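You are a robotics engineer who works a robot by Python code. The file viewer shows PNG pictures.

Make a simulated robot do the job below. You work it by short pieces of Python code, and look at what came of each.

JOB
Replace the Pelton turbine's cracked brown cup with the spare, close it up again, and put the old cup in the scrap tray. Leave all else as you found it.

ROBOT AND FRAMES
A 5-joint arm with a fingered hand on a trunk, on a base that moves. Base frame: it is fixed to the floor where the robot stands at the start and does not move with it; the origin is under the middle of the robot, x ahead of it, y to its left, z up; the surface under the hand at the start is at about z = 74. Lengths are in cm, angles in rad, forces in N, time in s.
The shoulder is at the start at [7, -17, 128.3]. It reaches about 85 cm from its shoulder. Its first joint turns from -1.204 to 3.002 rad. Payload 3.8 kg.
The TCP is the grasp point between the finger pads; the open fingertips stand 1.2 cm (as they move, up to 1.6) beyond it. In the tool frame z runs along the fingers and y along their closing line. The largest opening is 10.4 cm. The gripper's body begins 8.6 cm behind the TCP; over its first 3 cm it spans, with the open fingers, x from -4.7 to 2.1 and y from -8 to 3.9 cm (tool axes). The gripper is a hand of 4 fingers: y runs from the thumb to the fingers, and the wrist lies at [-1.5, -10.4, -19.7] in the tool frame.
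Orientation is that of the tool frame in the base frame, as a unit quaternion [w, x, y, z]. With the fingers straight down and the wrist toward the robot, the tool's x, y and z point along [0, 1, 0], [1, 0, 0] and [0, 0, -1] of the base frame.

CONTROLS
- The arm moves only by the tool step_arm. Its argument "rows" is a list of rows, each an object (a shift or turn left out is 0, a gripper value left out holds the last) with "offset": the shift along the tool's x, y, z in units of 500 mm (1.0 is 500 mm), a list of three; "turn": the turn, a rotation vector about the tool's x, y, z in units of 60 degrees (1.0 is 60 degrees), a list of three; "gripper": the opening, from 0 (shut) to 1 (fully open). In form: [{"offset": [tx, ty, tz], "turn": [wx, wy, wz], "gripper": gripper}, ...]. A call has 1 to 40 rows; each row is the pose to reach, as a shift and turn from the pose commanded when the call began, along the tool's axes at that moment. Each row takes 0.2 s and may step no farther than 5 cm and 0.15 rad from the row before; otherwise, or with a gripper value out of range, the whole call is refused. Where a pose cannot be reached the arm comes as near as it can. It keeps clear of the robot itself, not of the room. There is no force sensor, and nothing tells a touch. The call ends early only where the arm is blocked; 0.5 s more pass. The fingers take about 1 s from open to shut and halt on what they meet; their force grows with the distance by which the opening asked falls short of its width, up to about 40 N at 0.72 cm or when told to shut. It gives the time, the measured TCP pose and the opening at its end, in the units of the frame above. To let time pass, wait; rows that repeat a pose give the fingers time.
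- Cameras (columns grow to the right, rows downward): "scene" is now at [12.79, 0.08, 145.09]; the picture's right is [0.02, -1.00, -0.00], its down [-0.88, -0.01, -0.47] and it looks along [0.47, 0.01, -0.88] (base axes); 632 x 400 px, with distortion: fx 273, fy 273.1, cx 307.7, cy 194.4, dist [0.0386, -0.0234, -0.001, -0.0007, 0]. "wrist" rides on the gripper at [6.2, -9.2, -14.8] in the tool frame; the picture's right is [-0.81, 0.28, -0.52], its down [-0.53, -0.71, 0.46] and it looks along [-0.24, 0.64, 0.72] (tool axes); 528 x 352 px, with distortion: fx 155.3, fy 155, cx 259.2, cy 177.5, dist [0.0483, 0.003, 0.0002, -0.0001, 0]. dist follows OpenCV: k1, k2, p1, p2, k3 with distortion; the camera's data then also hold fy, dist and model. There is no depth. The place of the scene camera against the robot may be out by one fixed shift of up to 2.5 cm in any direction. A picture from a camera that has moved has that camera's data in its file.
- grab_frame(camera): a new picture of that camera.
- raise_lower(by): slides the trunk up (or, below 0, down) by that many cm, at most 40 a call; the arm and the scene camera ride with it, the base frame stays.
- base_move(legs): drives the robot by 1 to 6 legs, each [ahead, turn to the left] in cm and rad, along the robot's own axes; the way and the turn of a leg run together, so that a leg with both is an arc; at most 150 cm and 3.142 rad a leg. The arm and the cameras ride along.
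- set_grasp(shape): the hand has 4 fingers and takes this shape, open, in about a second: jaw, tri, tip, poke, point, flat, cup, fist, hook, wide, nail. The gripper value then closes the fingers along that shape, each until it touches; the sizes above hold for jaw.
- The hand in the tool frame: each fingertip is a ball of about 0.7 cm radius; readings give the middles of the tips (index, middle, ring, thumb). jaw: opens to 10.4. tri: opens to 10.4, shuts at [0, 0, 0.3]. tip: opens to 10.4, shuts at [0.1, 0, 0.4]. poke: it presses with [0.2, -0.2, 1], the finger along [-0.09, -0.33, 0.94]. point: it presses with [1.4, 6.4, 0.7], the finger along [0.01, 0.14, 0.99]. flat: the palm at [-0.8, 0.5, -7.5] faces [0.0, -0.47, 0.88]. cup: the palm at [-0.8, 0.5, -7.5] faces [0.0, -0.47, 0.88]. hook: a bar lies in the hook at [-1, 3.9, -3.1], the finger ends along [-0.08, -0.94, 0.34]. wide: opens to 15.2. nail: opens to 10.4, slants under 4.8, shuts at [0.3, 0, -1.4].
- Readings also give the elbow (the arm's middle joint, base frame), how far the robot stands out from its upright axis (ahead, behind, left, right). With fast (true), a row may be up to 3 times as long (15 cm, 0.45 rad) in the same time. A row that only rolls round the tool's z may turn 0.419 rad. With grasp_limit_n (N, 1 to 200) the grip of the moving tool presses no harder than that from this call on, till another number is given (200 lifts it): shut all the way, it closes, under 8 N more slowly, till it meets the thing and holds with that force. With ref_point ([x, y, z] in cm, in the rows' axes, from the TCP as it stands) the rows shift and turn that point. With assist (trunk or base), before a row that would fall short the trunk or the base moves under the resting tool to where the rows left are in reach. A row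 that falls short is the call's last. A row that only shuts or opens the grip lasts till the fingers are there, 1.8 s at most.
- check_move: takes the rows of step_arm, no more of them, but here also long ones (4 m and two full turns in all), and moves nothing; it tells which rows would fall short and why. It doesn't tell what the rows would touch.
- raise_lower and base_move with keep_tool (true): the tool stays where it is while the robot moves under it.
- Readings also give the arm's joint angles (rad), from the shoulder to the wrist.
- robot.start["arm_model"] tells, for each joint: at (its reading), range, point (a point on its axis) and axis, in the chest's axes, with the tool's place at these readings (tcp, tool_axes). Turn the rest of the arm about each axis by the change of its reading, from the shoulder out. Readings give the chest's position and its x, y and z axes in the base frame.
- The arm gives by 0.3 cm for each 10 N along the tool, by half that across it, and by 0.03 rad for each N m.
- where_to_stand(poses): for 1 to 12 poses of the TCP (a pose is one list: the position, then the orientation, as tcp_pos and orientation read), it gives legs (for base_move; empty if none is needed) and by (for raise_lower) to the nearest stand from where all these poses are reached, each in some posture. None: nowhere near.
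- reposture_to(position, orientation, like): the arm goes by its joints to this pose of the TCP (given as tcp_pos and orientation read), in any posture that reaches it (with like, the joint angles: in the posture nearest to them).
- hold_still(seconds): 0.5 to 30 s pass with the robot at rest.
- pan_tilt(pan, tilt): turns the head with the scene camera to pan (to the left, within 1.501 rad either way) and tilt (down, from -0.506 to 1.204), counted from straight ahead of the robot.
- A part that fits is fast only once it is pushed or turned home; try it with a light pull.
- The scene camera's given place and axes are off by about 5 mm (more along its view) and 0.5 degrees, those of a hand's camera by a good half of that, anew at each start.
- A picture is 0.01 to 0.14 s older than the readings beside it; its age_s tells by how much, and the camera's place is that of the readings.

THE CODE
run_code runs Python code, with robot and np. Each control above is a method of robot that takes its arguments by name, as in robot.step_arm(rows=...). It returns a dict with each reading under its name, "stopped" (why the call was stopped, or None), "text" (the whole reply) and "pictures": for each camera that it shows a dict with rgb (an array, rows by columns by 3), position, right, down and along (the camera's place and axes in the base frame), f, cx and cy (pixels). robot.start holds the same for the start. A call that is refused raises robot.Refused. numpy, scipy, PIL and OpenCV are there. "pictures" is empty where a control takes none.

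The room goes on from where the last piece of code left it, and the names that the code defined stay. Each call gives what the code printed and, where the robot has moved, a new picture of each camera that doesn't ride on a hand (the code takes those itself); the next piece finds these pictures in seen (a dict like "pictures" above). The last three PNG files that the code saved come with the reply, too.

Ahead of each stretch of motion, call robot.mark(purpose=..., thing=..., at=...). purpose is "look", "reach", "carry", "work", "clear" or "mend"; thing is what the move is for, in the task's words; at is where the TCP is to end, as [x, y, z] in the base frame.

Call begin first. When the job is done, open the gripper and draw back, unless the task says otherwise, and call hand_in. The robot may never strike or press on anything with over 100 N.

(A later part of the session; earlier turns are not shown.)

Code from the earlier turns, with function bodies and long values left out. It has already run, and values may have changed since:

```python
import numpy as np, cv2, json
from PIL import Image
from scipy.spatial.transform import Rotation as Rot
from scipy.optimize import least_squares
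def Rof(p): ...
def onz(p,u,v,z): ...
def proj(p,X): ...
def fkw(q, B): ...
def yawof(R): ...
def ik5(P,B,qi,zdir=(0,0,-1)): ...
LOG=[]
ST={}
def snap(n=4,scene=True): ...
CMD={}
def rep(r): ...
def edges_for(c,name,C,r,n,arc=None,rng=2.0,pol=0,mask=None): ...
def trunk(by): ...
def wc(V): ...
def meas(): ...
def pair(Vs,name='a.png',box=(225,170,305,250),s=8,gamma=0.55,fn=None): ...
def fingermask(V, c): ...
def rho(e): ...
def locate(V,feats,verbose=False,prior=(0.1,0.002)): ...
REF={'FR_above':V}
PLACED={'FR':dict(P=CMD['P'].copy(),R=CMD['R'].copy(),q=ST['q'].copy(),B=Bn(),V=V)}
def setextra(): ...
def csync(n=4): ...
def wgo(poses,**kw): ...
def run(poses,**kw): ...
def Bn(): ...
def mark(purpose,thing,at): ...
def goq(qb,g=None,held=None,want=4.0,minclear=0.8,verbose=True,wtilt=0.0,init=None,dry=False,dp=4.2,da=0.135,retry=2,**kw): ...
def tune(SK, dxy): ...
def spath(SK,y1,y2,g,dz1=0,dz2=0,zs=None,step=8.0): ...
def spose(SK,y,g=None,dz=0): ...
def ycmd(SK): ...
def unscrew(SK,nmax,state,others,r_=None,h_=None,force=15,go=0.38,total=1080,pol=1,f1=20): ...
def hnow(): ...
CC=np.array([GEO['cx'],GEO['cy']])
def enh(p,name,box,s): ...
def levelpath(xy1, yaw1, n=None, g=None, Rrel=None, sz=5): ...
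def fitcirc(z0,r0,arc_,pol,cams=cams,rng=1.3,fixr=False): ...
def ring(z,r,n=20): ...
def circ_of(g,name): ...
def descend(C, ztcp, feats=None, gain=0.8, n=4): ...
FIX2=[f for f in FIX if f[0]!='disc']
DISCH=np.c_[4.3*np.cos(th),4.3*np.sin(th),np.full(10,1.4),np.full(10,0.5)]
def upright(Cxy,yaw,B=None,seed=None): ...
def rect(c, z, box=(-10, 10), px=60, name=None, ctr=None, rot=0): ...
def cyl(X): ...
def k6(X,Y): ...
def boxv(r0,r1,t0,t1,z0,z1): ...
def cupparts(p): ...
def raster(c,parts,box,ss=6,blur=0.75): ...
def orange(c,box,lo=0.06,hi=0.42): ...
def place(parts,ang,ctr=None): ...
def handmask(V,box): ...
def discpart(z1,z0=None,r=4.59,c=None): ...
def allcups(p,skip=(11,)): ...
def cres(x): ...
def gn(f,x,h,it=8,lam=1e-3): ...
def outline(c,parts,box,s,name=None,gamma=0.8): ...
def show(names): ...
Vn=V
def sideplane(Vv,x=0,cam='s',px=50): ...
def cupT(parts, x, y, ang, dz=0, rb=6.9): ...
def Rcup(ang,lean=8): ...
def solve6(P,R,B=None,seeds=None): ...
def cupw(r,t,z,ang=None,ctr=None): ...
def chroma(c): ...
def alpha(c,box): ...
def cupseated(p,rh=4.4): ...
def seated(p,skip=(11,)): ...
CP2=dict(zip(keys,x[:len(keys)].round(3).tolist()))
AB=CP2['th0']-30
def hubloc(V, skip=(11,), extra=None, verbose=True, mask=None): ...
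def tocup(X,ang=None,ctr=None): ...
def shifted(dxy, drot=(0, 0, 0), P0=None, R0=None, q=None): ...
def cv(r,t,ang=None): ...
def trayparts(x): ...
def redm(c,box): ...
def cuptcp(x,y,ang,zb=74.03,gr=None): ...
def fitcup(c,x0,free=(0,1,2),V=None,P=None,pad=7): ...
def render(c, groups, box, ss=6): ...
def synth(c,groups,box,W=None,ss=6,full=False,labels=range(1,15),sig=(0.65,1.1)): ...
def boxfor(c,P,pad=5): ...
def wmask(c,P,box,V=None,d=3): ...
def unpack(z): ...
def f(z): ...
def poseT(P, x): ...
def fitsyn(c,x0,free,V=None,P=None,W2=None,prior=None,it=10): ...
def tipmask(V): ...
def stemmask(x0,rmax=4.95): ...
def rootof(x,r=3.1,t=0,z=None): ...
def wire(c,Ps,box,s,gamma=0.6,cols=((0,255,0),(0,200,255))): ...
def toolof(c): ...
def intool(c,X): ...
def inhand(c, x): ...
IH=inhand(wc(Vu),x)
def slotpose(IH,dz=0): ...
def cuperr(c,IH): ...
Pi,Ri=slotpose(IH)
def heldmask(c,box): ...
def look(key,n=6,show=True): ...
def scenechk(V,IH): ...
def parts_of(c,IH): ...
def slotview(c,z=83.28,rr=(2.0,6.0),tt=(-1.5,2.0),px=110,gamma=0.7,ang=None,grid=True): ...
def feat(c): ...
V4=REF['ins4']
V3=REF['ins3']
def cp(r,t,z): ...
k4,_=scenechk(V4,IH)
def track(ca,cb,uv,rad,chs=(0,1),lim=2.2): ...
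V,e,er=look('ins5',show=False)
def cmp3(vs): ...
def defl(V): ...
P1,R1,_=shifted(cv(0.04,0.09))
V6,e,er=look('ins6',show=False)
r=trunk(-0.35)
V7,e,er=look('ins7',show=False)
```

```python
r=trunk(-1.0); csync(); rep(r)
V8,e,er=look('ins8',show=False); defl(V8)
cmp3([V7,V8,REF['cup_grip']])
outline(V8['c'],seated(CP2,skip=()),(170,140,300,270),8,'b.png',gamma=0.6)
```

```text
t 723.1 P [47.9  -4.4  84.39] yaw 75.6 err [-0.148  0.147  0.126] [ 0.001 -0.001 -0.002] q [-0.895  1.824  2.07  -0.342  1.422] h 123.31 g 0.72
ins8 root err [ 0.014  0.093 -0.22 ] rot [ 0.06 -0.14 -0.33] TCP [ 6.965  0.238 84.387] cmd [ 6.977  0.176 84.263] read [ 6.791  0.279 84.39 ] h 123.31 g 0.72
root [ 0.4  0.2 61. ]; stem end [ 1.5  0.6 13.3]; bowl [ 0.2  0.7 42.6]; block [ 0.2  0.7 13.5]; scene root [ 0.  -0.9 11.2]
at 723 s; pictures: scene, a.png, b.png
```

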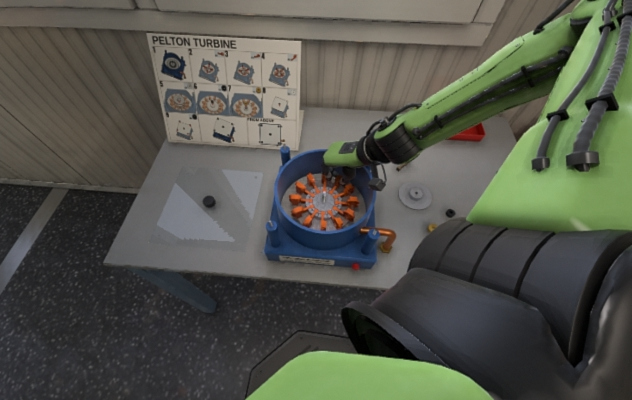

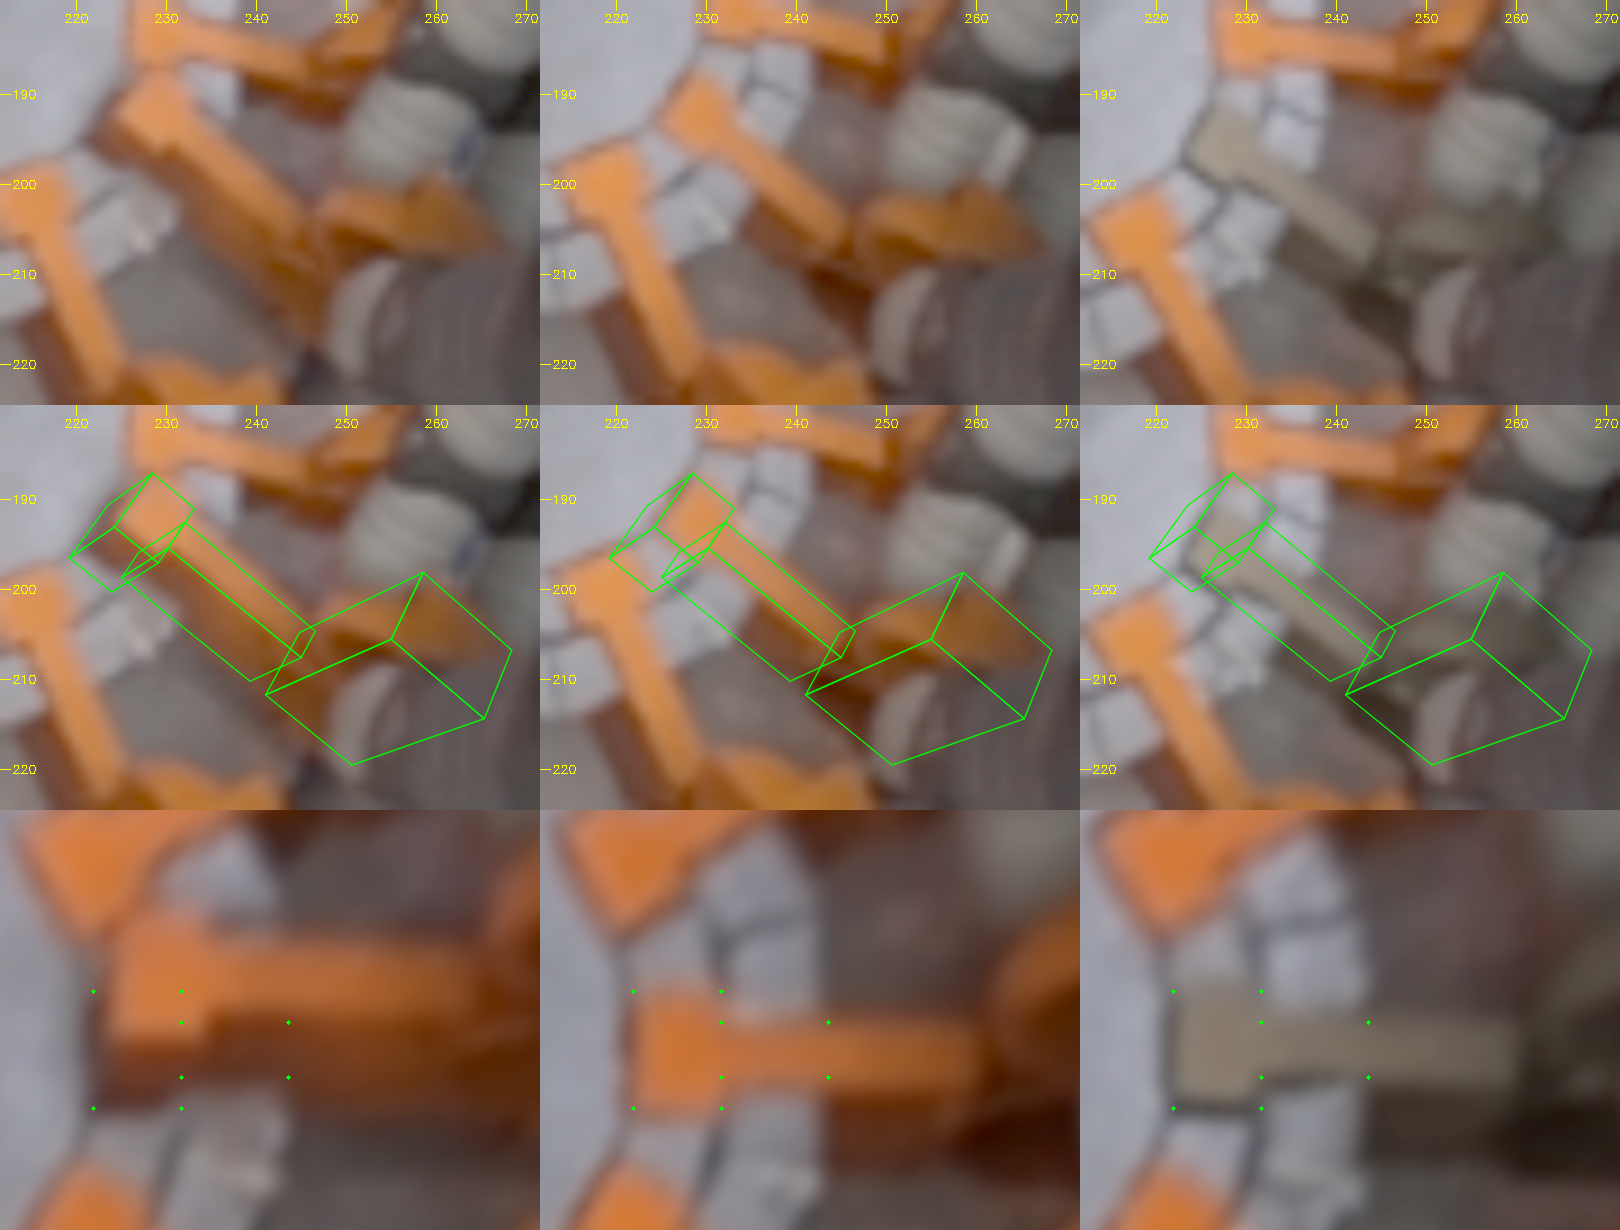

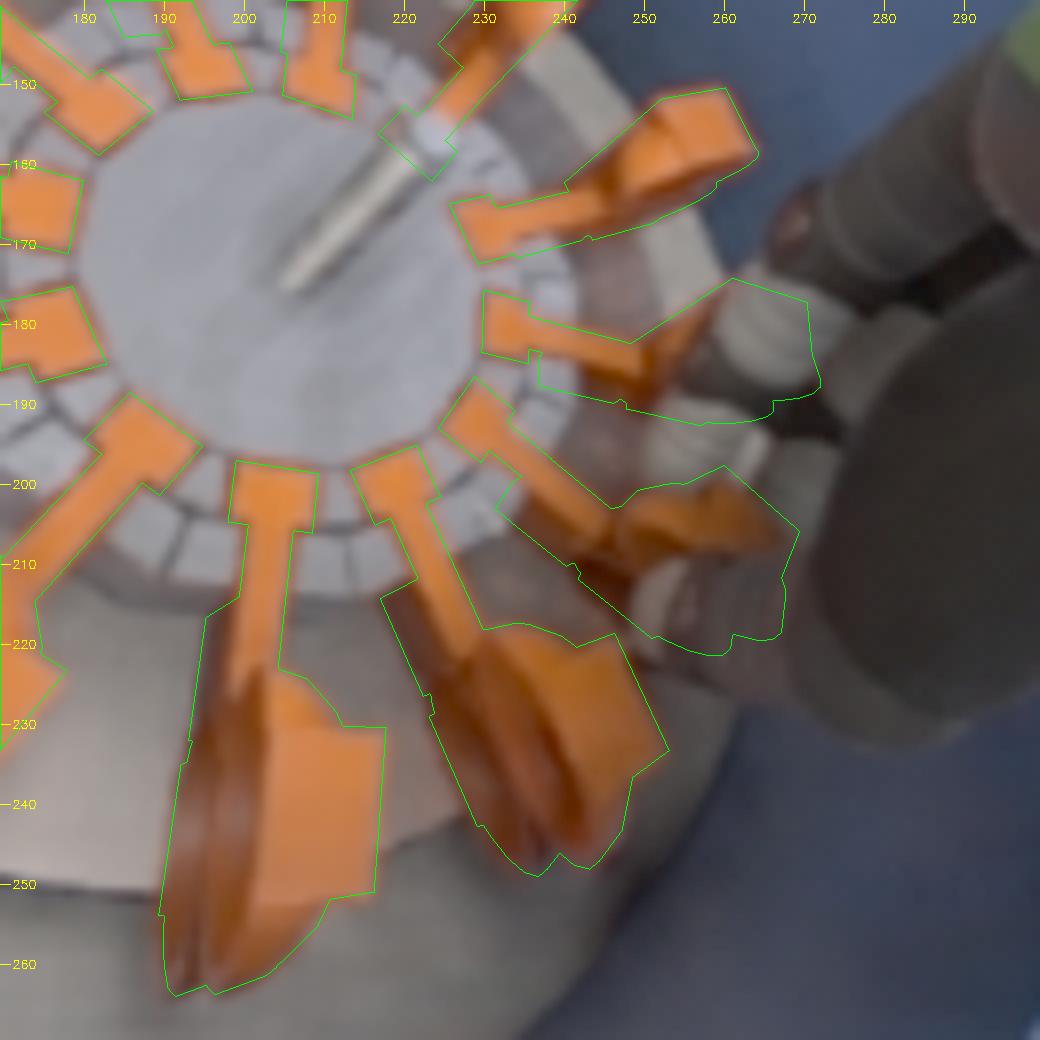

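```python
r=trunk(-0.22); csync(); rep(r)
V9,e,er=look('ins9',show=False); defl(V9)
r=trunk(0.6); csync(); rep(r)
V10,e,er=look('ins10',show=False); defl(V10)
cmp3([V8,V9,V10])
```

```text
t 723.7 P [47.88 -4.43 84.12] yaw 75.6 err [-0.158  0.132  0.077] [ 0.001 -0.003 -0.002] q [-0.895  1.827  2.072 -0.346  1.426] h 123.26 g 0.85
ins9 root err [-0.014  0.123 -0.308] rot [ 0.03 -0.26 -0.3 ] TCP [ 6.931  0.272 84.307] cmd [ 6.979  0.203 84.062] read [ 6.782  0.244 84.12 ] h 123.26 g 0.85
root [ 1.   0.3 44.3]; stem end [ 2.3  1.  13.8]; bowl [ 0.8  0.8 27.5]; block [ 0.4  0.4 31.3]; scene root [-0.2 -1.3 12.4]
t 724.5 P [48.07 -4.44 84.69] yaw 75.7 err [0.02  0.097 0.028] [ 0.    -0.001  0.   ] q [-0.897  1.824  2.07  -0.342  1.421] h 123.63 g 0.81
ins10 root err [0.022 0.057 0.122] rot [ 0.   -0.11 -0.28] TCP [ 6.974  0.209 84.727] cmd [ 6.961  0.219 84.649] read [ 6.964  0.301 84.69 ] h 123.63 g 0.81
root [ 0.9  0.2 29.3]; stem end [ 2.2  0.8 14.4]; bowl [ 0.6  0.7 42.2]; block [ 0.1  0.6 49.8]; scene root [ 0.  -0.7 11.8]
at 724 s; pictures: scene, a.png
```

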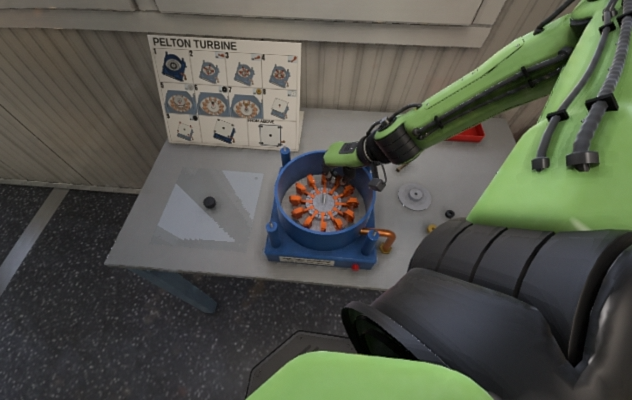

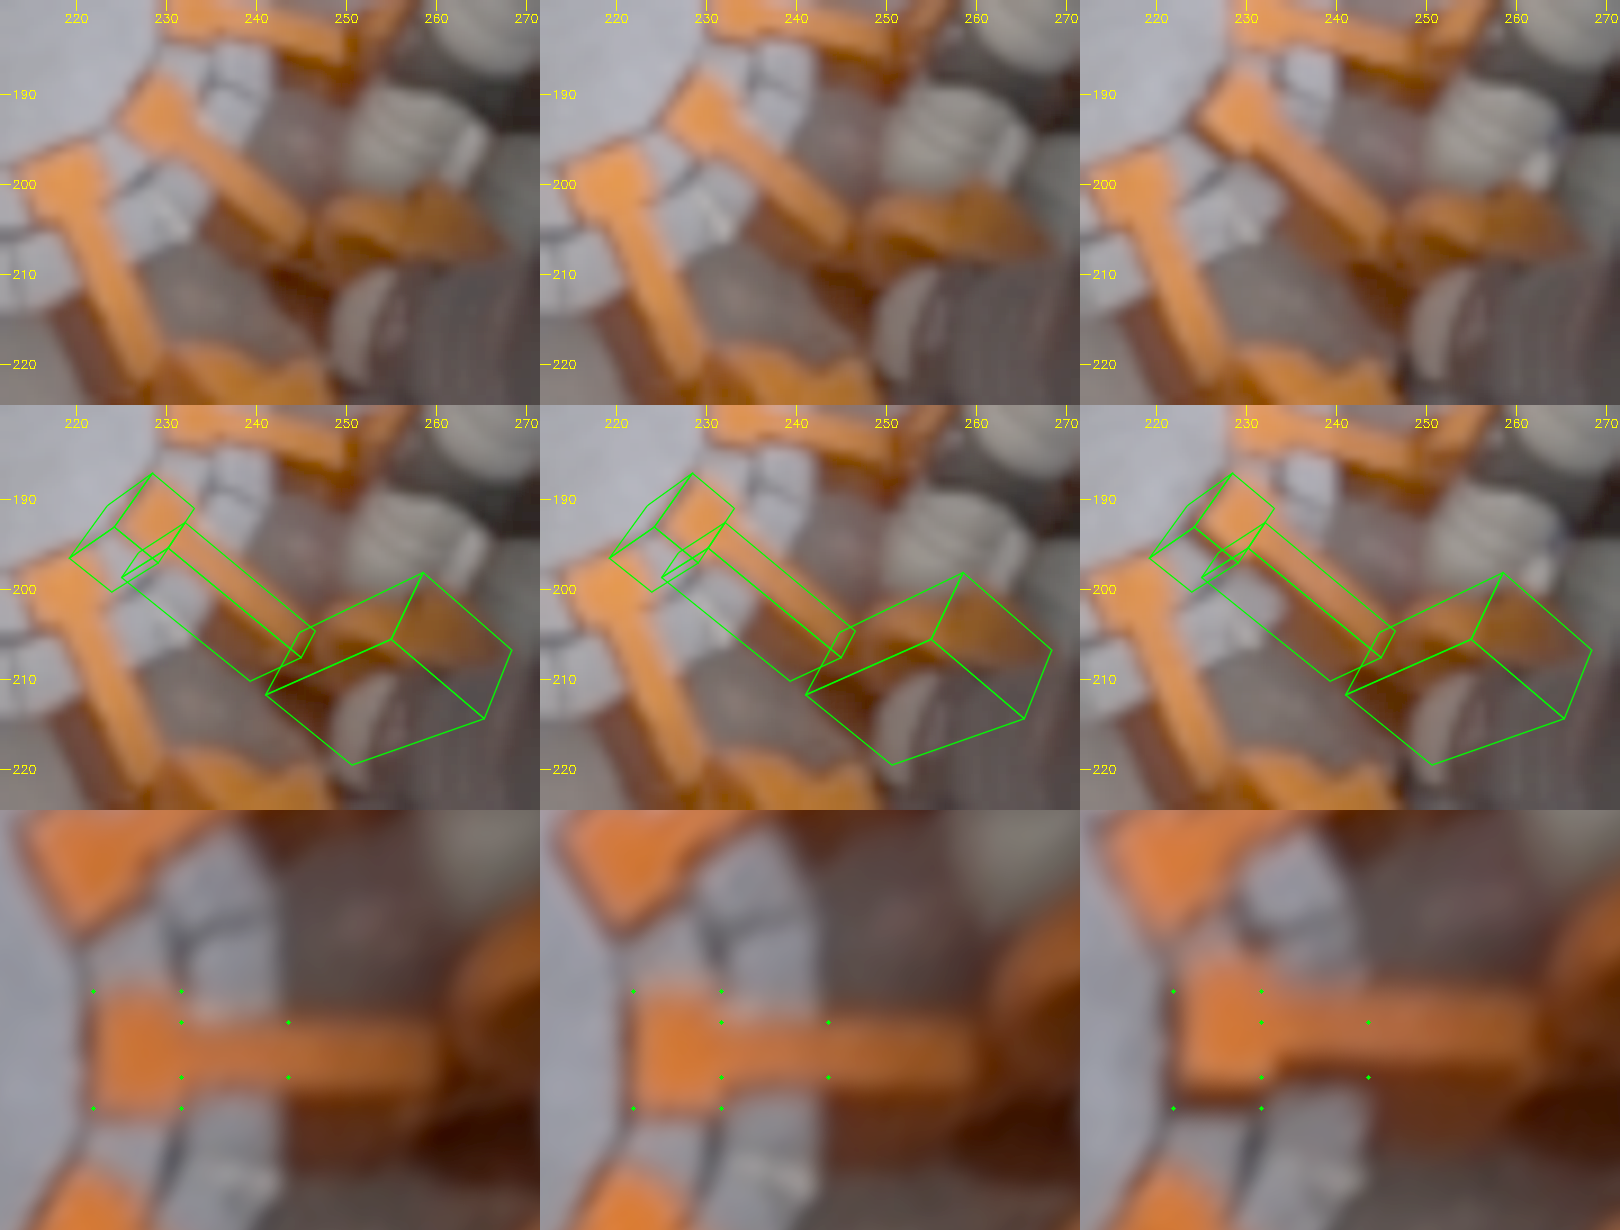

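```python
r=trunk(-0.52); csync(); rep(r)
V11,e,er=look('ins11',show=False)
mark('clear','spare cup',CMD['P']+[0,0,8.5])
r=wgo([(CMD['P'],CMD['R'],0.14)]); rep(r); print(ST['tips'])
V12,e,er=look('ins12',show=False)
cmp3([V9,V11,V12])
```

```text
t 725.3 P [48.08 -4.49 84.15] yaw 75.7 err [0.042 0.026 0.021] [ 0.001 -0.001  0.   ] q [-0.895  1.826  2.07  -0.344  1.424] h 123.29 g 0.8
ins11 root err [-0.01   0.081 -0.276] rot [-0.05 -0.14 -0.27] TCP [ 6.941  0.235 84.33 ] cmd [ 6.924  0.184 84.134] read [ 6.991  0.258 84.15 ] h 123.29 g 0.8
t 726.2 P [48.07 -4.63 84.13] yaw 75.6 err [ 0.079 -0.094 -0.004] [ 0.001 -0.001 -0.002] q [-0.895  1.82   2.068 -0.34   1.419] h 123.28 g 1.36
[[ 0.83  1.29  0.28]
 [-0.97  1.29  0.38]
 [-2.49 -0.36 -6.57]
 [ 0.15 -1.39  0.25]]
ins12 root err [ 0.03  -0.002 -0.354] rot [ 0.01 -0.08 -0.27] TCP [ 6.983  0.15  84.248] cmd [ 6.924  0.184 84.134] read [ 7.03   0.123 84.13 ] h 123.28 g 1.36
at 726 s; pictures: scene, a.png
```

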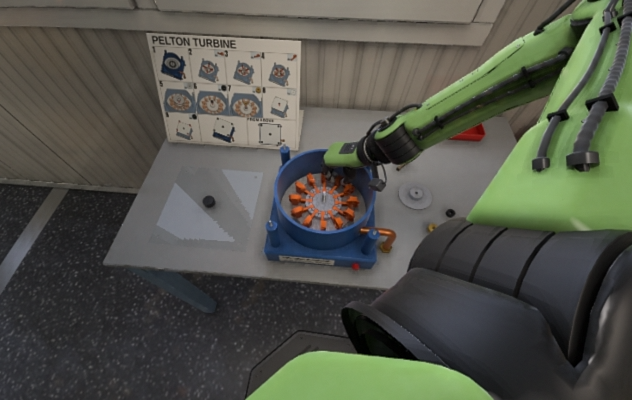

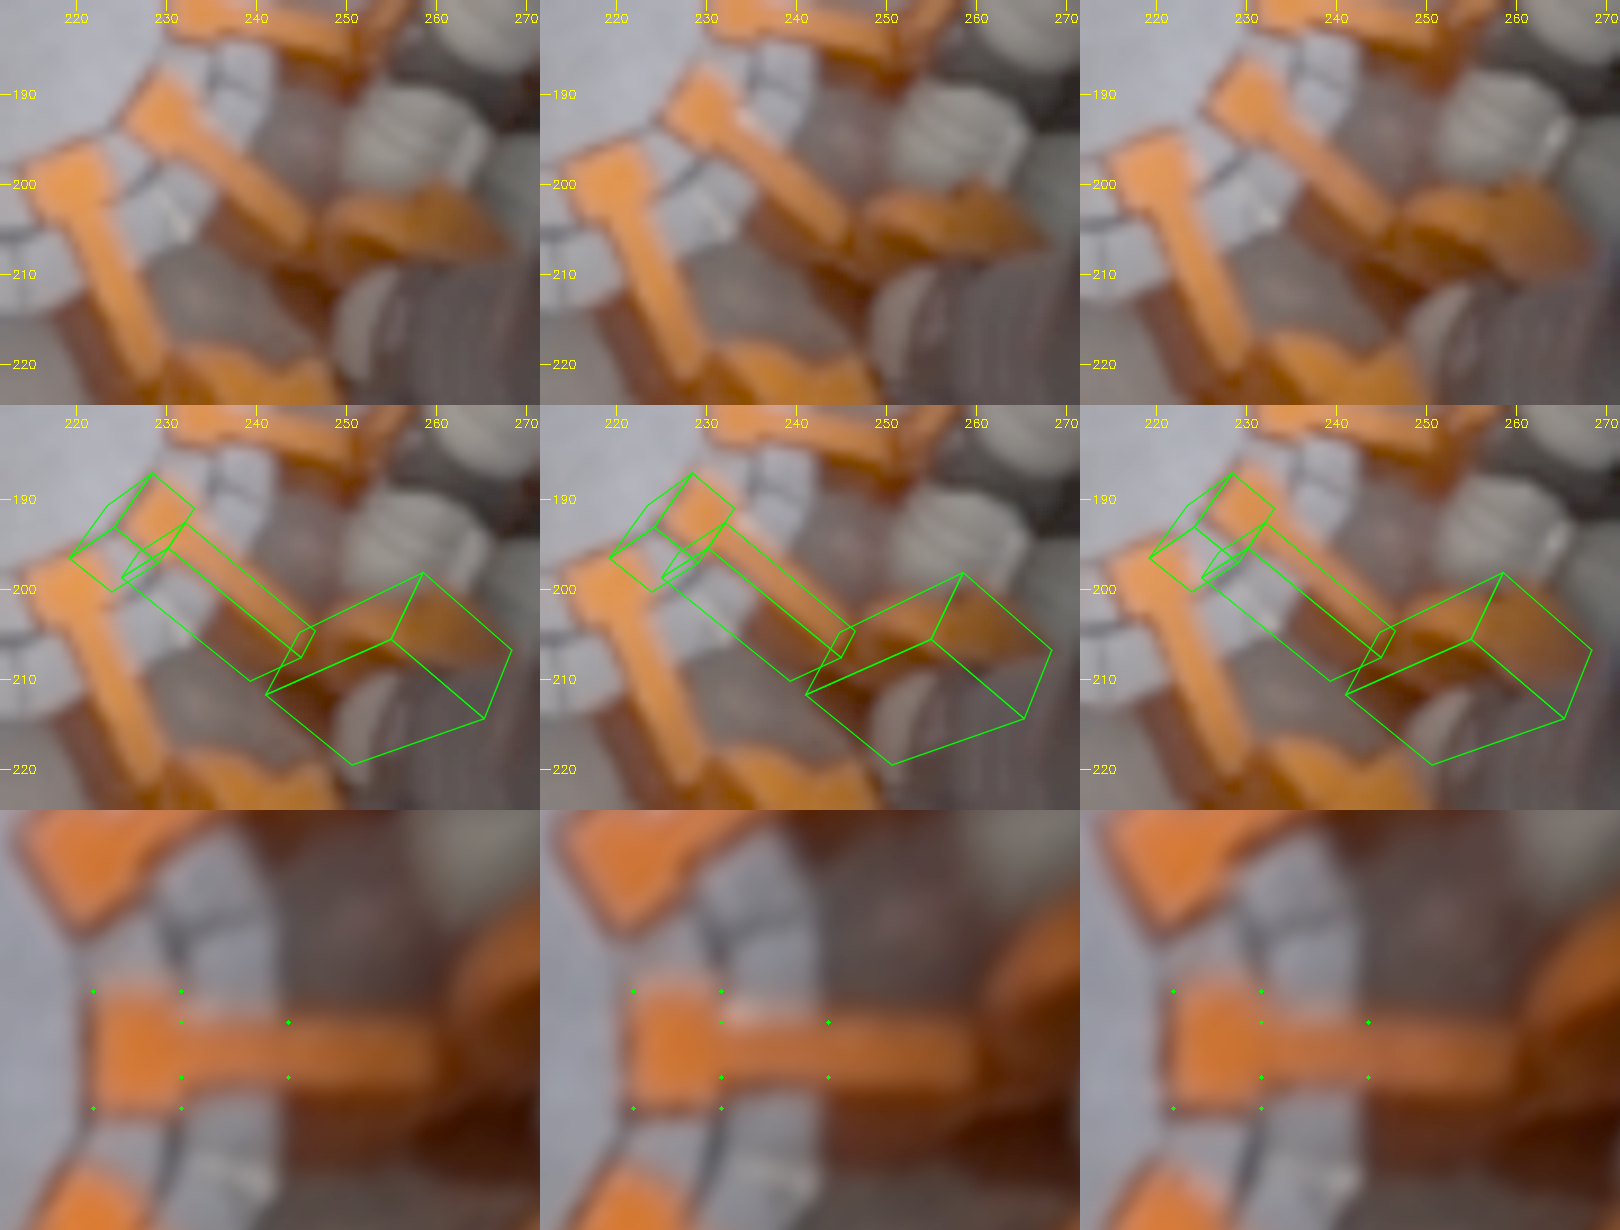

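```python
P1,R1,_=shifted(cv(0.03,0.12)); r=run([(P1,R1)]); rep(r)
r=trunk(131.6-hnow()); csync(); rep(r)
V=snap(6); REF['cups_done']=V; c=hubloc(V,skip=())
outline(c,seated(CP2,skip=()),V['box'],7,'a.png')
Image.fromarray(np.vstack([np.hstack([slotview(c,ang=AB+a,rr=(2,9),tt=(-2,3),px=70) for a in A_]) for A_ in ((0,30,-30),)]+[np.hstack([slotview(REF['cup_above']['c'],ang=AB+a,rr=(2,9),tt=(-2,3),px=70) for a in (0,30,-30)])])).save('b.png')
D=PLACED['disc']; print({k:v for k,v in D.items() if k!='V'})
```

```text
t 726.9 P [48.09 -4.5  84.11] yaw 75.6 err [ 0.029 -0.066 -0.117] [ 0.001 -0.001 -0.002] q [-0.894  1.824  2.068 -0.34   1.422] h 123.23 g 1.37
t 728.4 P [48.02 -4.52 92.52] yaw 75.6 err [-0.041 -0.086 -0.042] [ 0.001 -0.001 -0.002] q [-0.895  1.827  2.072 -0.344  1.426] h 131.54 g 1.37
hub d [ 0.035  0.057 -0.009 -0.001 -0.    -0.002] e 331 TCP [47.994 -4.452 92.48 ] cup frame [ 6.897  0.264 92.48 ] rot [-0.4  -0.15  5.95]
{'P': array([ 54.986, -26.026,  75.574]), 'R': array([[-0.882,  0.471, -0.   ],
       [ 0.471,  0.882, -0.   ],
       [ 0.   , -0.   , -1.   ]]), 'q': array([-0.958,  1.353,  1.393,  0.283,  1.208]), 'B': array([ -4.67 , -13.514,   0.905, 125.45 ]), 'C': array([ 55.05, -26.05,  75.7 ]), 'rad': 1.8, 'hh': 1.0}
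at 728 s; pictures: scene, a.png, b.png
```

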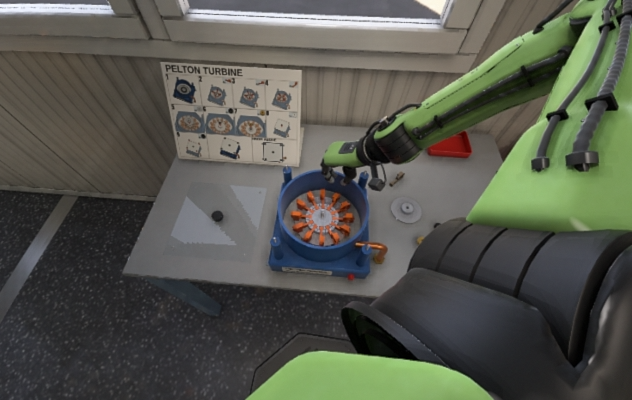

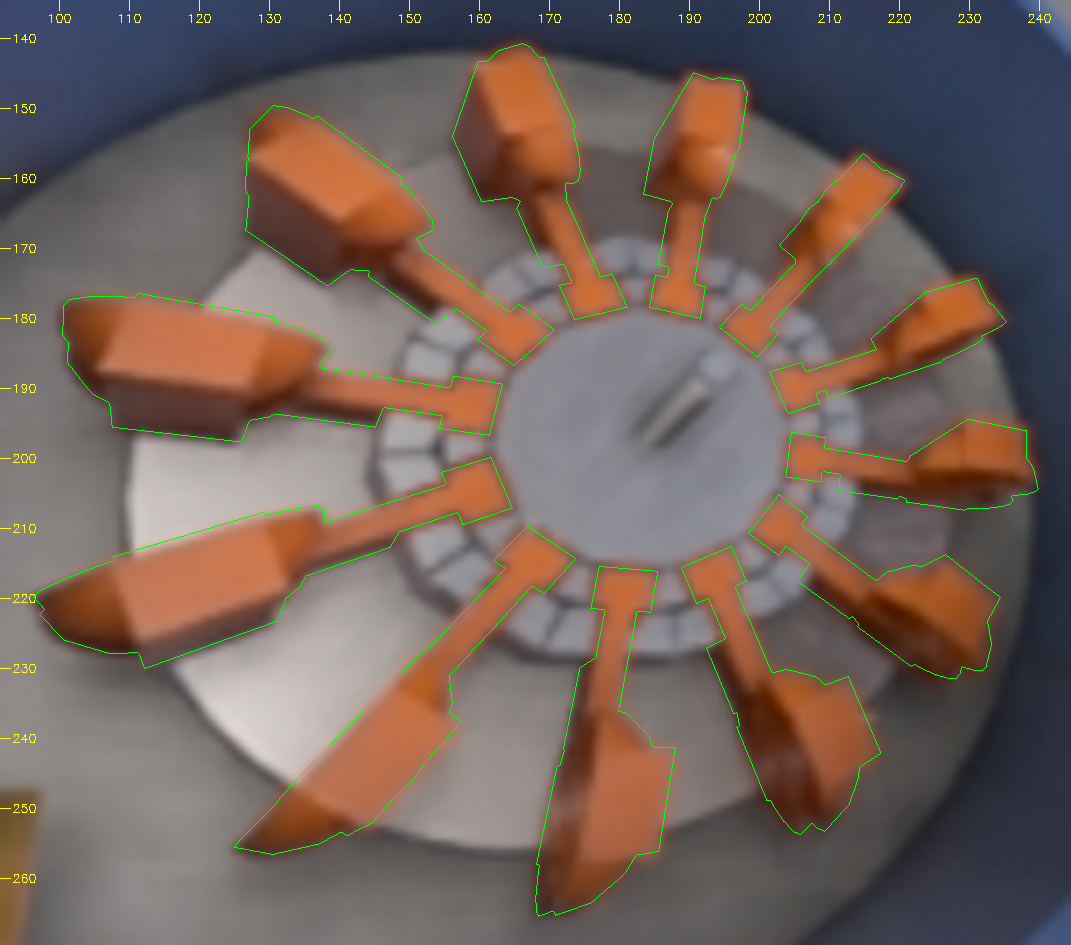

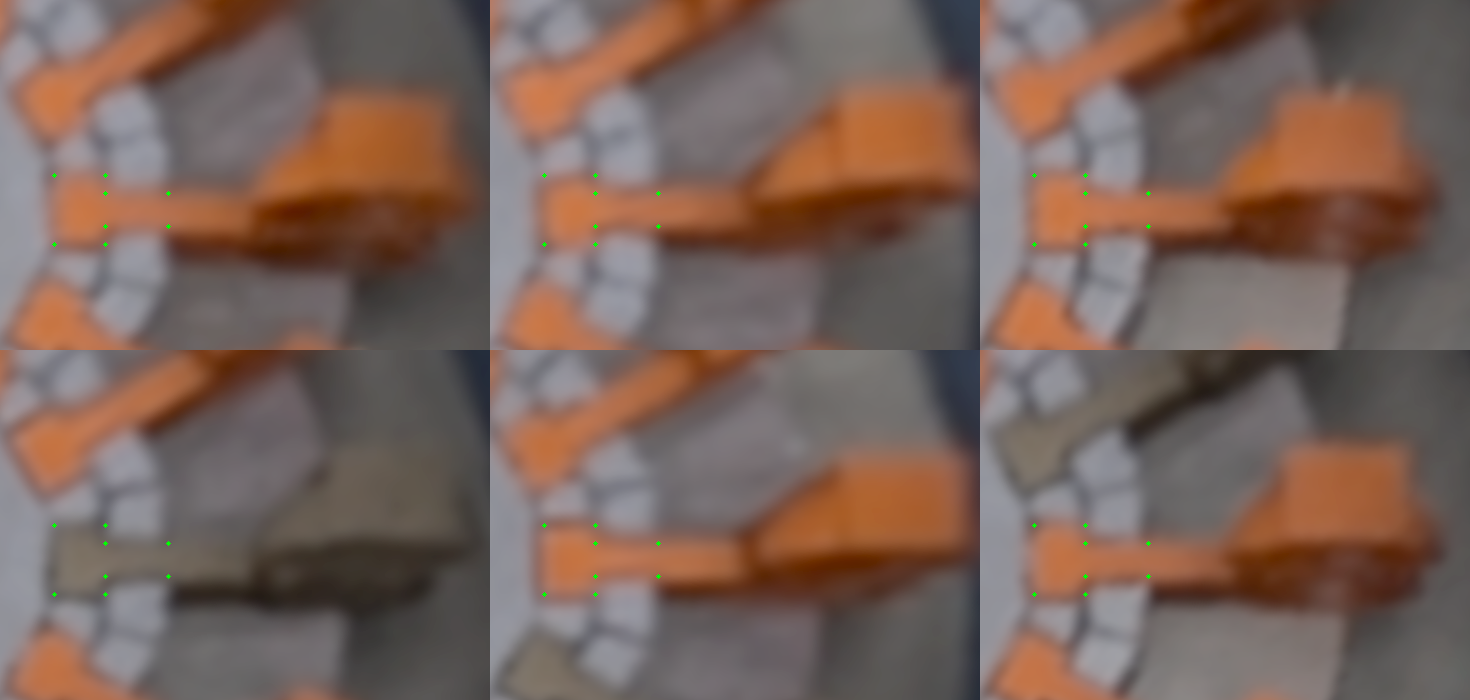

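```python
for k in ('disc_before','disc_grip','disc_above','spacer_grip','brass_above'):
    Vv=REF[k]; print(k,Vv['P'],np.degrees(yawof(Vv['R'])-Vv['B'][2]).round(1),Vv['q'],Vv['B'],Vv.get('g'))
for k,v in PLACED.items(): print(k,v['P'],'yaw %.1f'%np.degrees(yawof(v['R'])),v['q'],v['B'],v['C'])
D=PLACED['disc']; mark('reach','clamp disc',D['P'])
qd=ik5(D['P']+[0.03,-0.03,0],D['B'],D['q'])[0]; print(qd, fkw(qd,D['B'])[0], np.degrees(yawof(fkw(qd,D['B'])[1])))
r=goq(qd,g=[0.3,0.55],dp=3.5,want=3.0)
V=snap(5); REF['disc2_above']=V
Image.fromarray(V['w']['rgb']).resize((1056,704),Image.BICUBIC).save('a.png')
pair([REF['disc_grip'],REF['disc_above'],D['V'] if 'V' in D else Vn],'b.png',box=(210,170,290,260),s=6,gamma=0.7)
```

```text
disc_before [41.47 -2.26 84.85] 40.1 [-0.901  1.902  2.129 -0.138  1.342] [ -4.62  -13.49    0.905 122.64 ] 5.63
disc_grip [41.47 -2.42 84.69] 40.1 [-0.902  1.895  2.129 -0.138  1.333] [ -4.7   -13.51    0.906 122.54 ] 2.54
disc_above [41.38 -2.45 93.82] 39.8 [-0.902  1.894  2.129 -0.14   1.332] [ -4.57  -13.67    0.905 131.8  ] 2.46
spacer_grip [41.38 -2.35 85.82] 40.0 [-0.902  1.901  2.131 -0.138  1.34 ] [ -4.77  -13.5     0.905 123.69 ] 1.27
brass_above [41.4  -2.21 93.24] 99.9 [-1.031  2.335  1.874  0.494  0.738] [ -4.68  -13.58    0.905 130.38 ] 1.54
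FR [ 42.027 -50.112  75.24 ] yaw 15.6 [-0.836  0.995  0.84   0.536  1.201] [ -0.14   -0.09    0.543 131.5  ] [ 41.87 -50.08  75.57]
FL [ 47.    -43.5    75.119] yaw 37.8 [-0.812  0.846  0.398  0.984  1.021] [  0.021  -0.03    0.89  130.75 ] [ 47.48  -43.106  75.55 ]
NL [ 37.5   -36.     75.369] yaw 47.7 [-0.916  1.093  1.644 -0.098  1.122] [-13.583 -24.163   0.871 129.85 ] [ 37.541 -36.018  75.55 ]
NR [ 38.5   -43.5    75.329] yaw 64.1 [-1.007  1.175  1.365  0.368  0.969] [-13.588 -24.164   0.871 129.35 ] [ 38.814 -43.472  75.55 ]
cover [37.685 28.482 76.358] yaw 106.5 [-0.89   1.881  2.204 -0.321  1.477] [  0.975  -1.567   1.35  113.75 ] [37.667 28.64  76.73 ]
brass [ 45.    -31.     75.229] yaw 81.2 [-1.098  1.236  1.405  0.483  0.796] [ -4.668 -13.501   0.905 128.25 ] [ 45.273 -30.918  75.55 ]
spacer [ 51.5   -35.5    75.228] yaw -17.2 [-1.033  1.19   1.674 -0.752  2.231] [ -4.672 -13.514   0.905 128.45 ] [ 51.435 -35.592  75.05 ]
disc [ 54.986 -26.026  75.574] yaw 61.9 [-0.958  1.353  1.393  0.283  1.208] [ -4.67  -13.514   0.905 125.45 ] [ 55.05 -26.05  75.7 ]
old [ 66.17 -22.79  76.65] yaw 60.0 [-0.918  1.607  1.276  0.283  1.421] [ -4.674 -13.514   0.905 118.65 ] [ 66.25 -22.85  77.3 ]
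[-0.952  1.344  1.391  0.275  1.219] [ 55.016 -26.056  75.574] 60.73975002401142
0 [48.4 -4.3 92.7] tilt 7 yaw 76 [-0.89  1.83  2.07 -0.34  1.42] clear 3.0 (1)
4 [54.1 -4.1 94.3] tilt 13 yaw 75 [-0.82  1.8   1.95 -0.27  1.36] clear 3.1 (2)
8 [58.8 -7.2 93.4] tilt 14 yaw 73 [-0.81  1.72  1.78 -0.14  1.3 ] clear 3.0 (2)
12 [ 59.7 -11.5  90.6] tilt 12 yaw 71 [-0.84  1.63  1.67 -0.04  1.27] clear 3.6 (6)
16 [ 58.7 -17.2  86.8] tilt 7 yaw 67 [-0.89  1.53  1.56  0.08  1.25] clear 3.5 (3)
20 [ 55.8 -24.3  82.6] tilt 1 yaw 62 [-0.95  1.38  1.43  0.23  1.23] clear 4.8 (2)
22 [ 55.  -26.1  81.7] tilt 0 yaw 61 [-0.95  1.34  1.39  0.28  1.22] clear 4.4 (2)
t 733.4 P [ 54.94 -26.19  81.52] yaw 60.7 err [-0.072 -0.125 -0.154] [-0.     0.    -0.001] q [-0.953  1.344  1.391  0.274  1.22 ] h 131.49 g 5.63
at 733 s; pictures: scene, a.png, b.png
```

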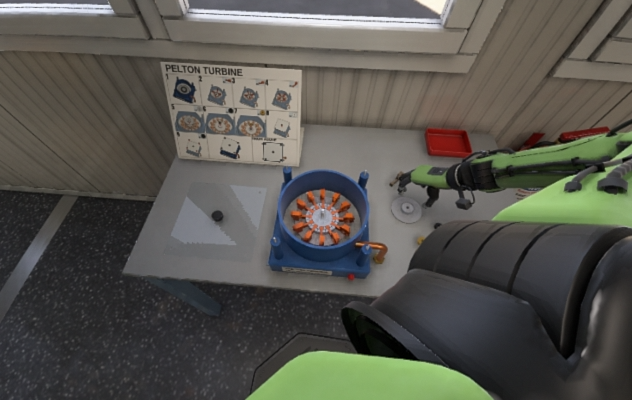

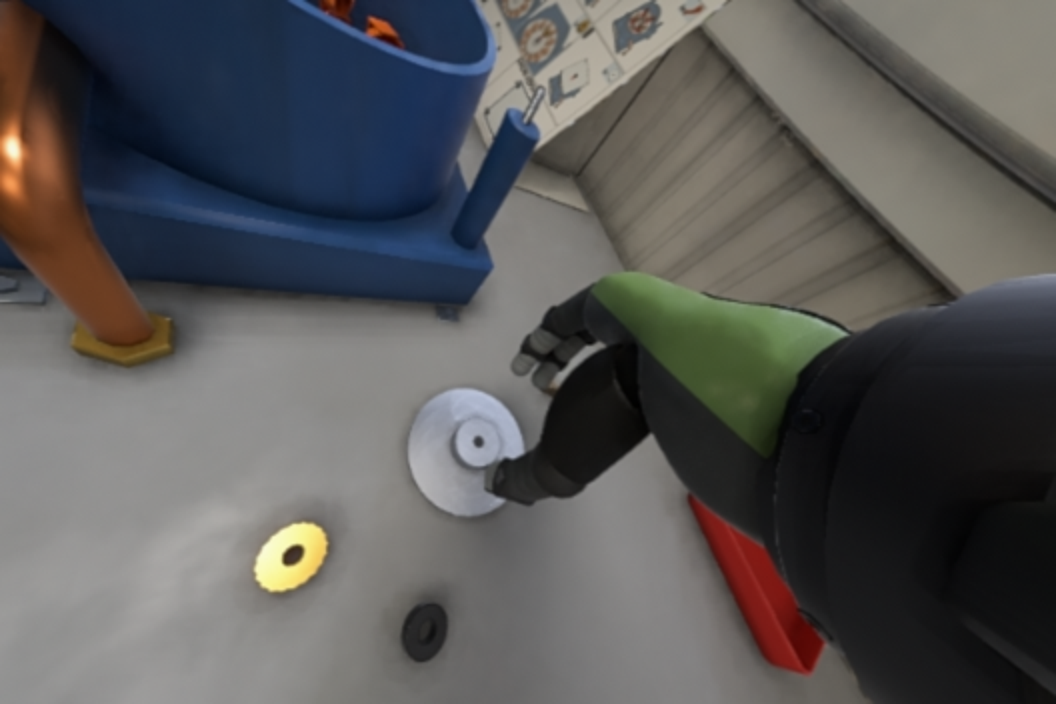

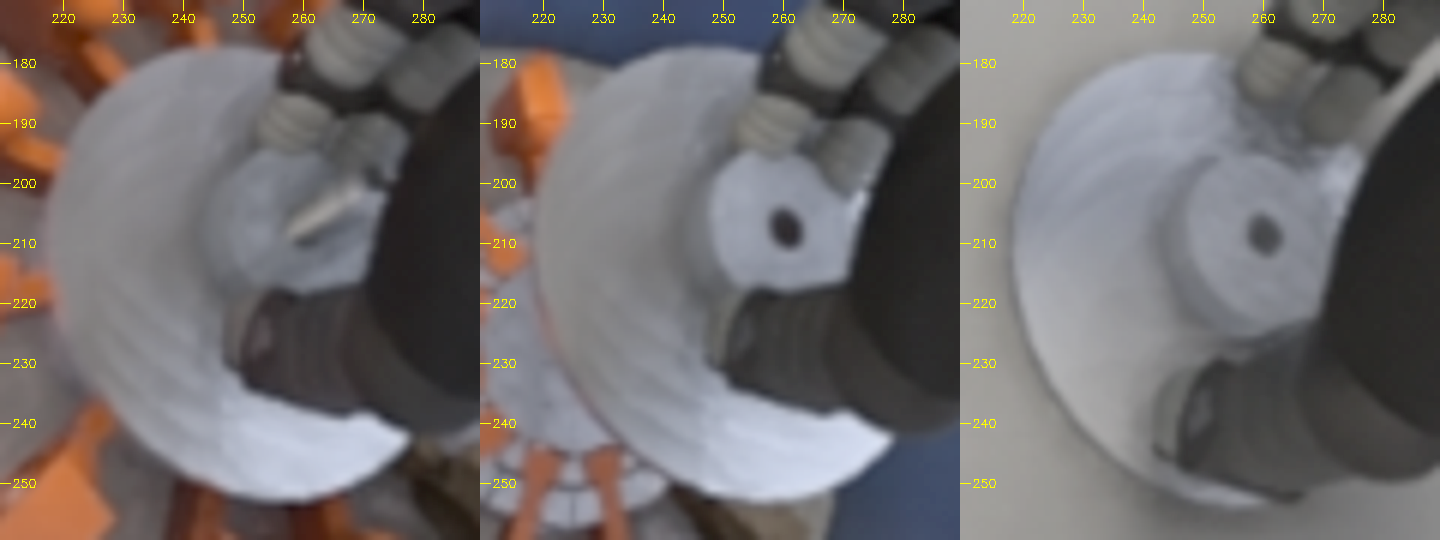

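```python
def blob(c,uv,rad=4.5,dark=True):
    a=c['rgb'].astype(float).mean(2); uv=np.array(uv,float)
    for it in range(4):
        x0,y0=int(round(uv[0])),int(round(uv[1])); n=int(rad)+2; xx,yy=np.meshgrid(np.arange(x0-n,x0+n+1),np.arange(y0-n,y0+n+1)); p=a[yy,xx]; d=np.hypot(xx-uv[0],yy-uv[1])
        ring_=(d>rad-1)&(d<=rad+0.3); bg=np.median(p[ring_]); core=(p[d<2].min() if dark else p[d<2].max()); w=np.clip(((p-bg)/(core-bg)-0.15)/0.6,0,1)*(d<=rad)
        uv=np.array([(w*xx).sum(),(w*yy).sum()])/w.sum()
    return uv,w.sum()
def fitround(V,c,C0,circs,free=(0,1,2),R0=None,rngs=(2.5,1.5,1.2),mask=None,prior=None):
    # circs: (dz,r,n,arc,pol); x=(x,y,z,tilt x,tilt y) of the part's frame
    x=np.r_[C0,0,0][:5].astype(float); m=fingermask(V,c) if mask is None else mask; free=list(free); x00=x.copy()
    for rng in rngs:
        D=[];UV=[];NR=[]; Rr=Rot.from_rotvec([x[3],x[4],0]).as_matrix()
        k=dict(c); k['position']=Rr.T@(c['position']-x[:3]); k['right'],k['down'],k['along']=Rof(c)@Rr
        for dz,r_,n,arc_,pol in circs:
            e=edges_for(k,'',np.array([0,0,dz],float),r_,n,arc_,min(rng,1.5) if r_<0.6 else rng,pol,m)
            if e is not None and len(e[0]): D.append(r_*np.c_[np.cos(e[0]),np.sin(e[0]),0*e[0]]+[0,0,dz]); UV.append(e[1]); NR.append(e[2])
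        D,UV,NR=np.vstack(D),np.vstack(UV),np.vstack(NR)
        def f(y):
            z=x.copy(); z[free]=y; r=rho(((proj(c,D@Rot.from_rotvec([z[3],z[4],0]).as_matrix().T+z[:3])-UV)*NR).sum(1)/0.3)
            return r if prior is None else np.r_[r,(y-x00[free])/np.array(prior)[free]]
        s=least_squares(f,x[free]); x[free]=s.x
    return x,len(D),np.median(np.abs(s.fun)).round(2)
DISC=[(0,4.594,120,None,0)]
def discfit(V,c,C0,free=(0,1,2)):
    x,n,e=fitround(V,c,C0,DISC,free); return x,n,e
for k in ('disc_grip','disc_above'):
    Vv=REF[k]; c=locate(Vv,FIX2); P,R=toolof(c); x,n,e=discfit(Vv,c,P-[0,0,1.2]); print(k,x,n,e,'in tool',intool(c,x[:3]))
    if k=='disc_above':
        u,w=blob(c,(260.5,207.6)); print(u,w,onz(c,*u,x[2]+1.28)-x[:3])
V=REF['disc2_above']; c=wc(V); x,n,e=discfit(V,c,[55.05,-26.05,74.42]); print(x,n,e, toolof(c)[0]); u,w=blob(c,proj(c,x[:3]+[0,0,1.28])[0],3.8); print(u,onz(c,*u,x[2]+1.28))
r=trunk(75.6-0.5*(meas()[0][2]+CMD['P'][2])); csync(); rep(r)
V=snap(5,scene=False); REF['disc2_down']=V; c=wc(V); x,n,e=discfit(V,c,x[:3]); print(x,n,e,'in tool',intool(c,x[:3])); u,w=blob(c,proj(c,x[:3]+[0,0,1.28])[0]); print(u,w)
pair([REF['disc_above'],V],'b.png',box=(210,170,290,260),s=8,gamma=0.7)
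```

```text
disc_grip [41.398 -2.401 83.497  0.     0.   ] 66 0.62 in tool [0.034 0.028 1.153]
disc_above [41.555 -2.504 92.728  0.     0.   ] 53 0.44 in tool [-0.073  0.039  1.065]
[260.563 207.658] 29.887793024585477 [-0.065 -0.087  1.28 ]
[ 55.154 -26.181  74.418   0.      0.   ] 99 0.15 [ 55.059 -26.229  81.485]
[238.869 220.449] [ 55.102 -26.205  75.698]
t 734.7 P [ 55.03 -26.2   75.76] yaw 60.7 err [ 0.018 -0.135  0.099] [-0.001 -0.002 -0.001] q [-0.953  1.342  1.391  0.274  1.216] h 125.55 g 5.69
[ 55.168 -26.114  74.535   0.      0.   ] 52 0.29 in tool [-0.045  0.082  1.1  ]
[260.267 207.416] 29.089201877934272
at 735 s; pictures: scene, b.png
```

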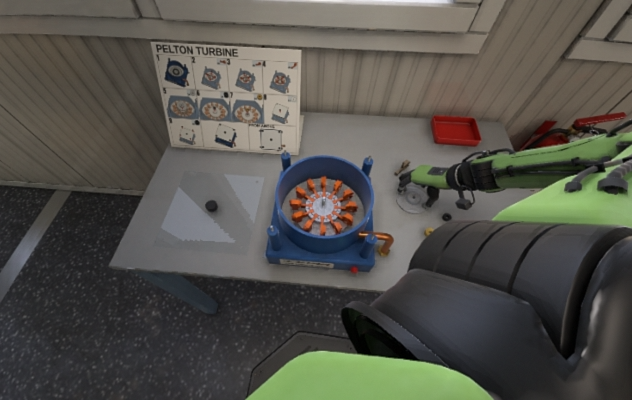

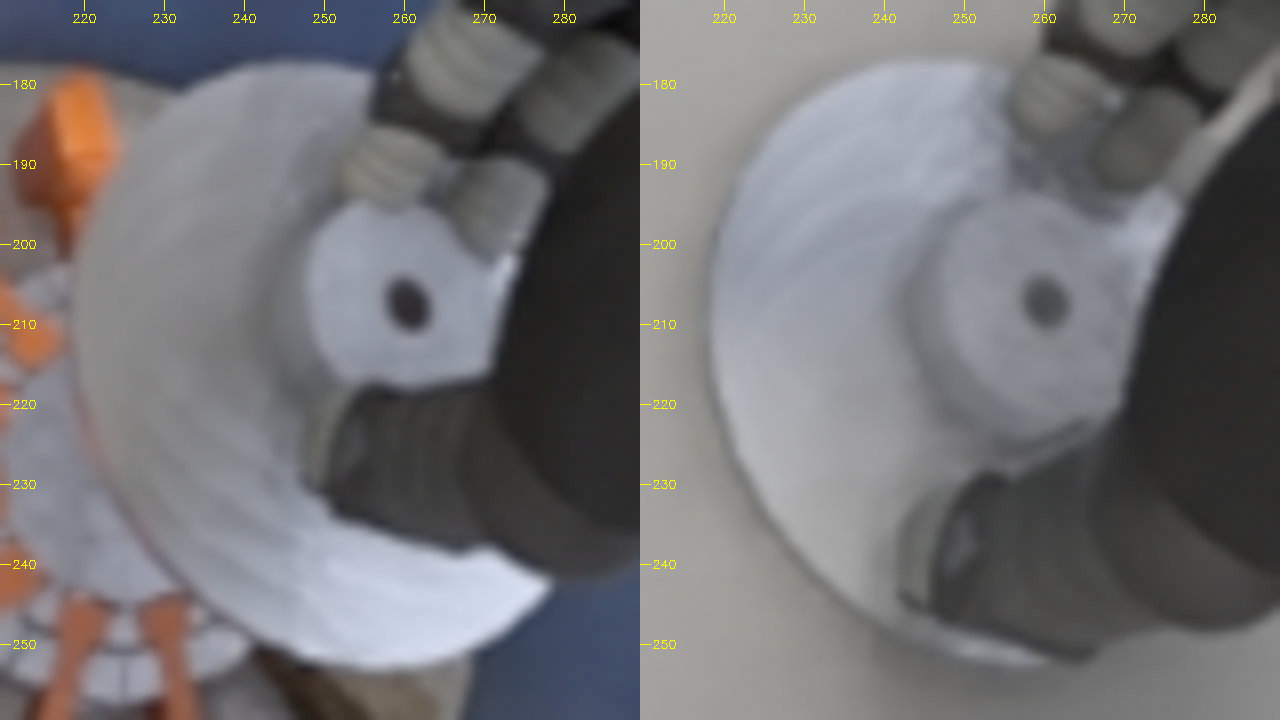

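```python
r=wgo([(CMD['P'],CMD['R'],0.0)],grasp_limit_n=15); rep(r); LOG[-1]['loaded']=True
V=snap(4,scene=False); REF['disc2_grip']=V; c=wc(V); x,n,e=discfit(V,c,x[:3]); print('in tool',intool(c,x[:3]),blob(c,(260.4,207.5)))
PLACED['disc']['on']=False; setextra()
mark('carry','clamp disc',[*CC,84.7])
r=trunk(131.6-hnow()); csync(); rep(r)
V=snap(5,scene=False); REF['disc2_up']=V; c=wc(V); x,n,e=discfit(V,c,toolof(c)[0]-[0,0,1.1]); print(x,n,e,'in tool',intool(c,x[:3]),blob(c,(260.4,207.5)))
x5,n,e=discfit(V,c,x[:3],(0,1,2,3,4)); print(x5,n,e)
qc,hz=upright(CC-[0.0,0.03],40); print(qc,hz,fkw(qc,Bn())[0])
goq(qc,held=DISCH,dp=3.5,want=2.5,wtilt=3,dry=True)
```

```text
t 736.6 P [ 55.   -26.21  75.73] yaw 60.7 err [ 0.01  -0.077  0.107] [-0.001 -0.002 -0.002] q [-0.953  1.34   1.391  0.274  1.216] h 125.54 g 2.45
in tool [-0.141  0.004  1.102] (array([260.804, 208.309]), np.float64(28.63065843621399))
t 737.9 P [ 54.95 -26.29  81.47] yaw 60.7 err [-0.04  -0.157 -0.183] [-0.    -0.    -0.002] q [-0.953  1.34   1.393  0.272  1.216] h 131.68 g 2.45
[ 54.862 -26.251  80.583   0.      0.   ] 65 0.62 in tool [-0.095 -0.055  1.148] (array([260.882, 208.603]), np.float64(30.222600151171584))
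[ 54.919 -26.243  80.563   0.028  -0.014] 65 0.36
[-0.902  1.903  2.128 -0.135  1.342] 37.792925819547875 [41.442 -2.346 93.757]
0 [ 55.3 -25.8  81.9] tilt 0 yaw 61 [-0.95  1.35  1.39  0.27  1.23] clear 5.9 (22)
4 [ 60.1 -20.3  86.8] tilt 2 yaw 63 [-0.9   1.51  1.4   0.27  1.35] clear 5.5 (15)
8 [ 62.3 -13.1  92.1] tilt 4 yaw 68 [-0.86  1.69  1.47  0.25  1.46] clear 3.1 (14)
12 [59.1 -5.9 95.3] tilt 4 yaw 76 [-0.85  1.86  1.64  0.17  1.51] clear 2.8 (22)
16 [51.8 -2.6 94.9] tilt 2 yaw 84 [-0.86  1.93  1.85  0.05  1.47] clear 3.2 (21)
20 [45.1 -2.2 94.1] tilt 1 yaw 89 [-0.89  1.92  2.03 -0.07  1.39] clear 3.8 (19)
24 [41.4 -2.3 93.8] tilt 0 yaw 92 [-0.9   1.9   2.13 -0.13  1.34] clear 5.3 (2)
NOT RUN 2.4764394231233244 25
at 738 s; pictures: scene
```

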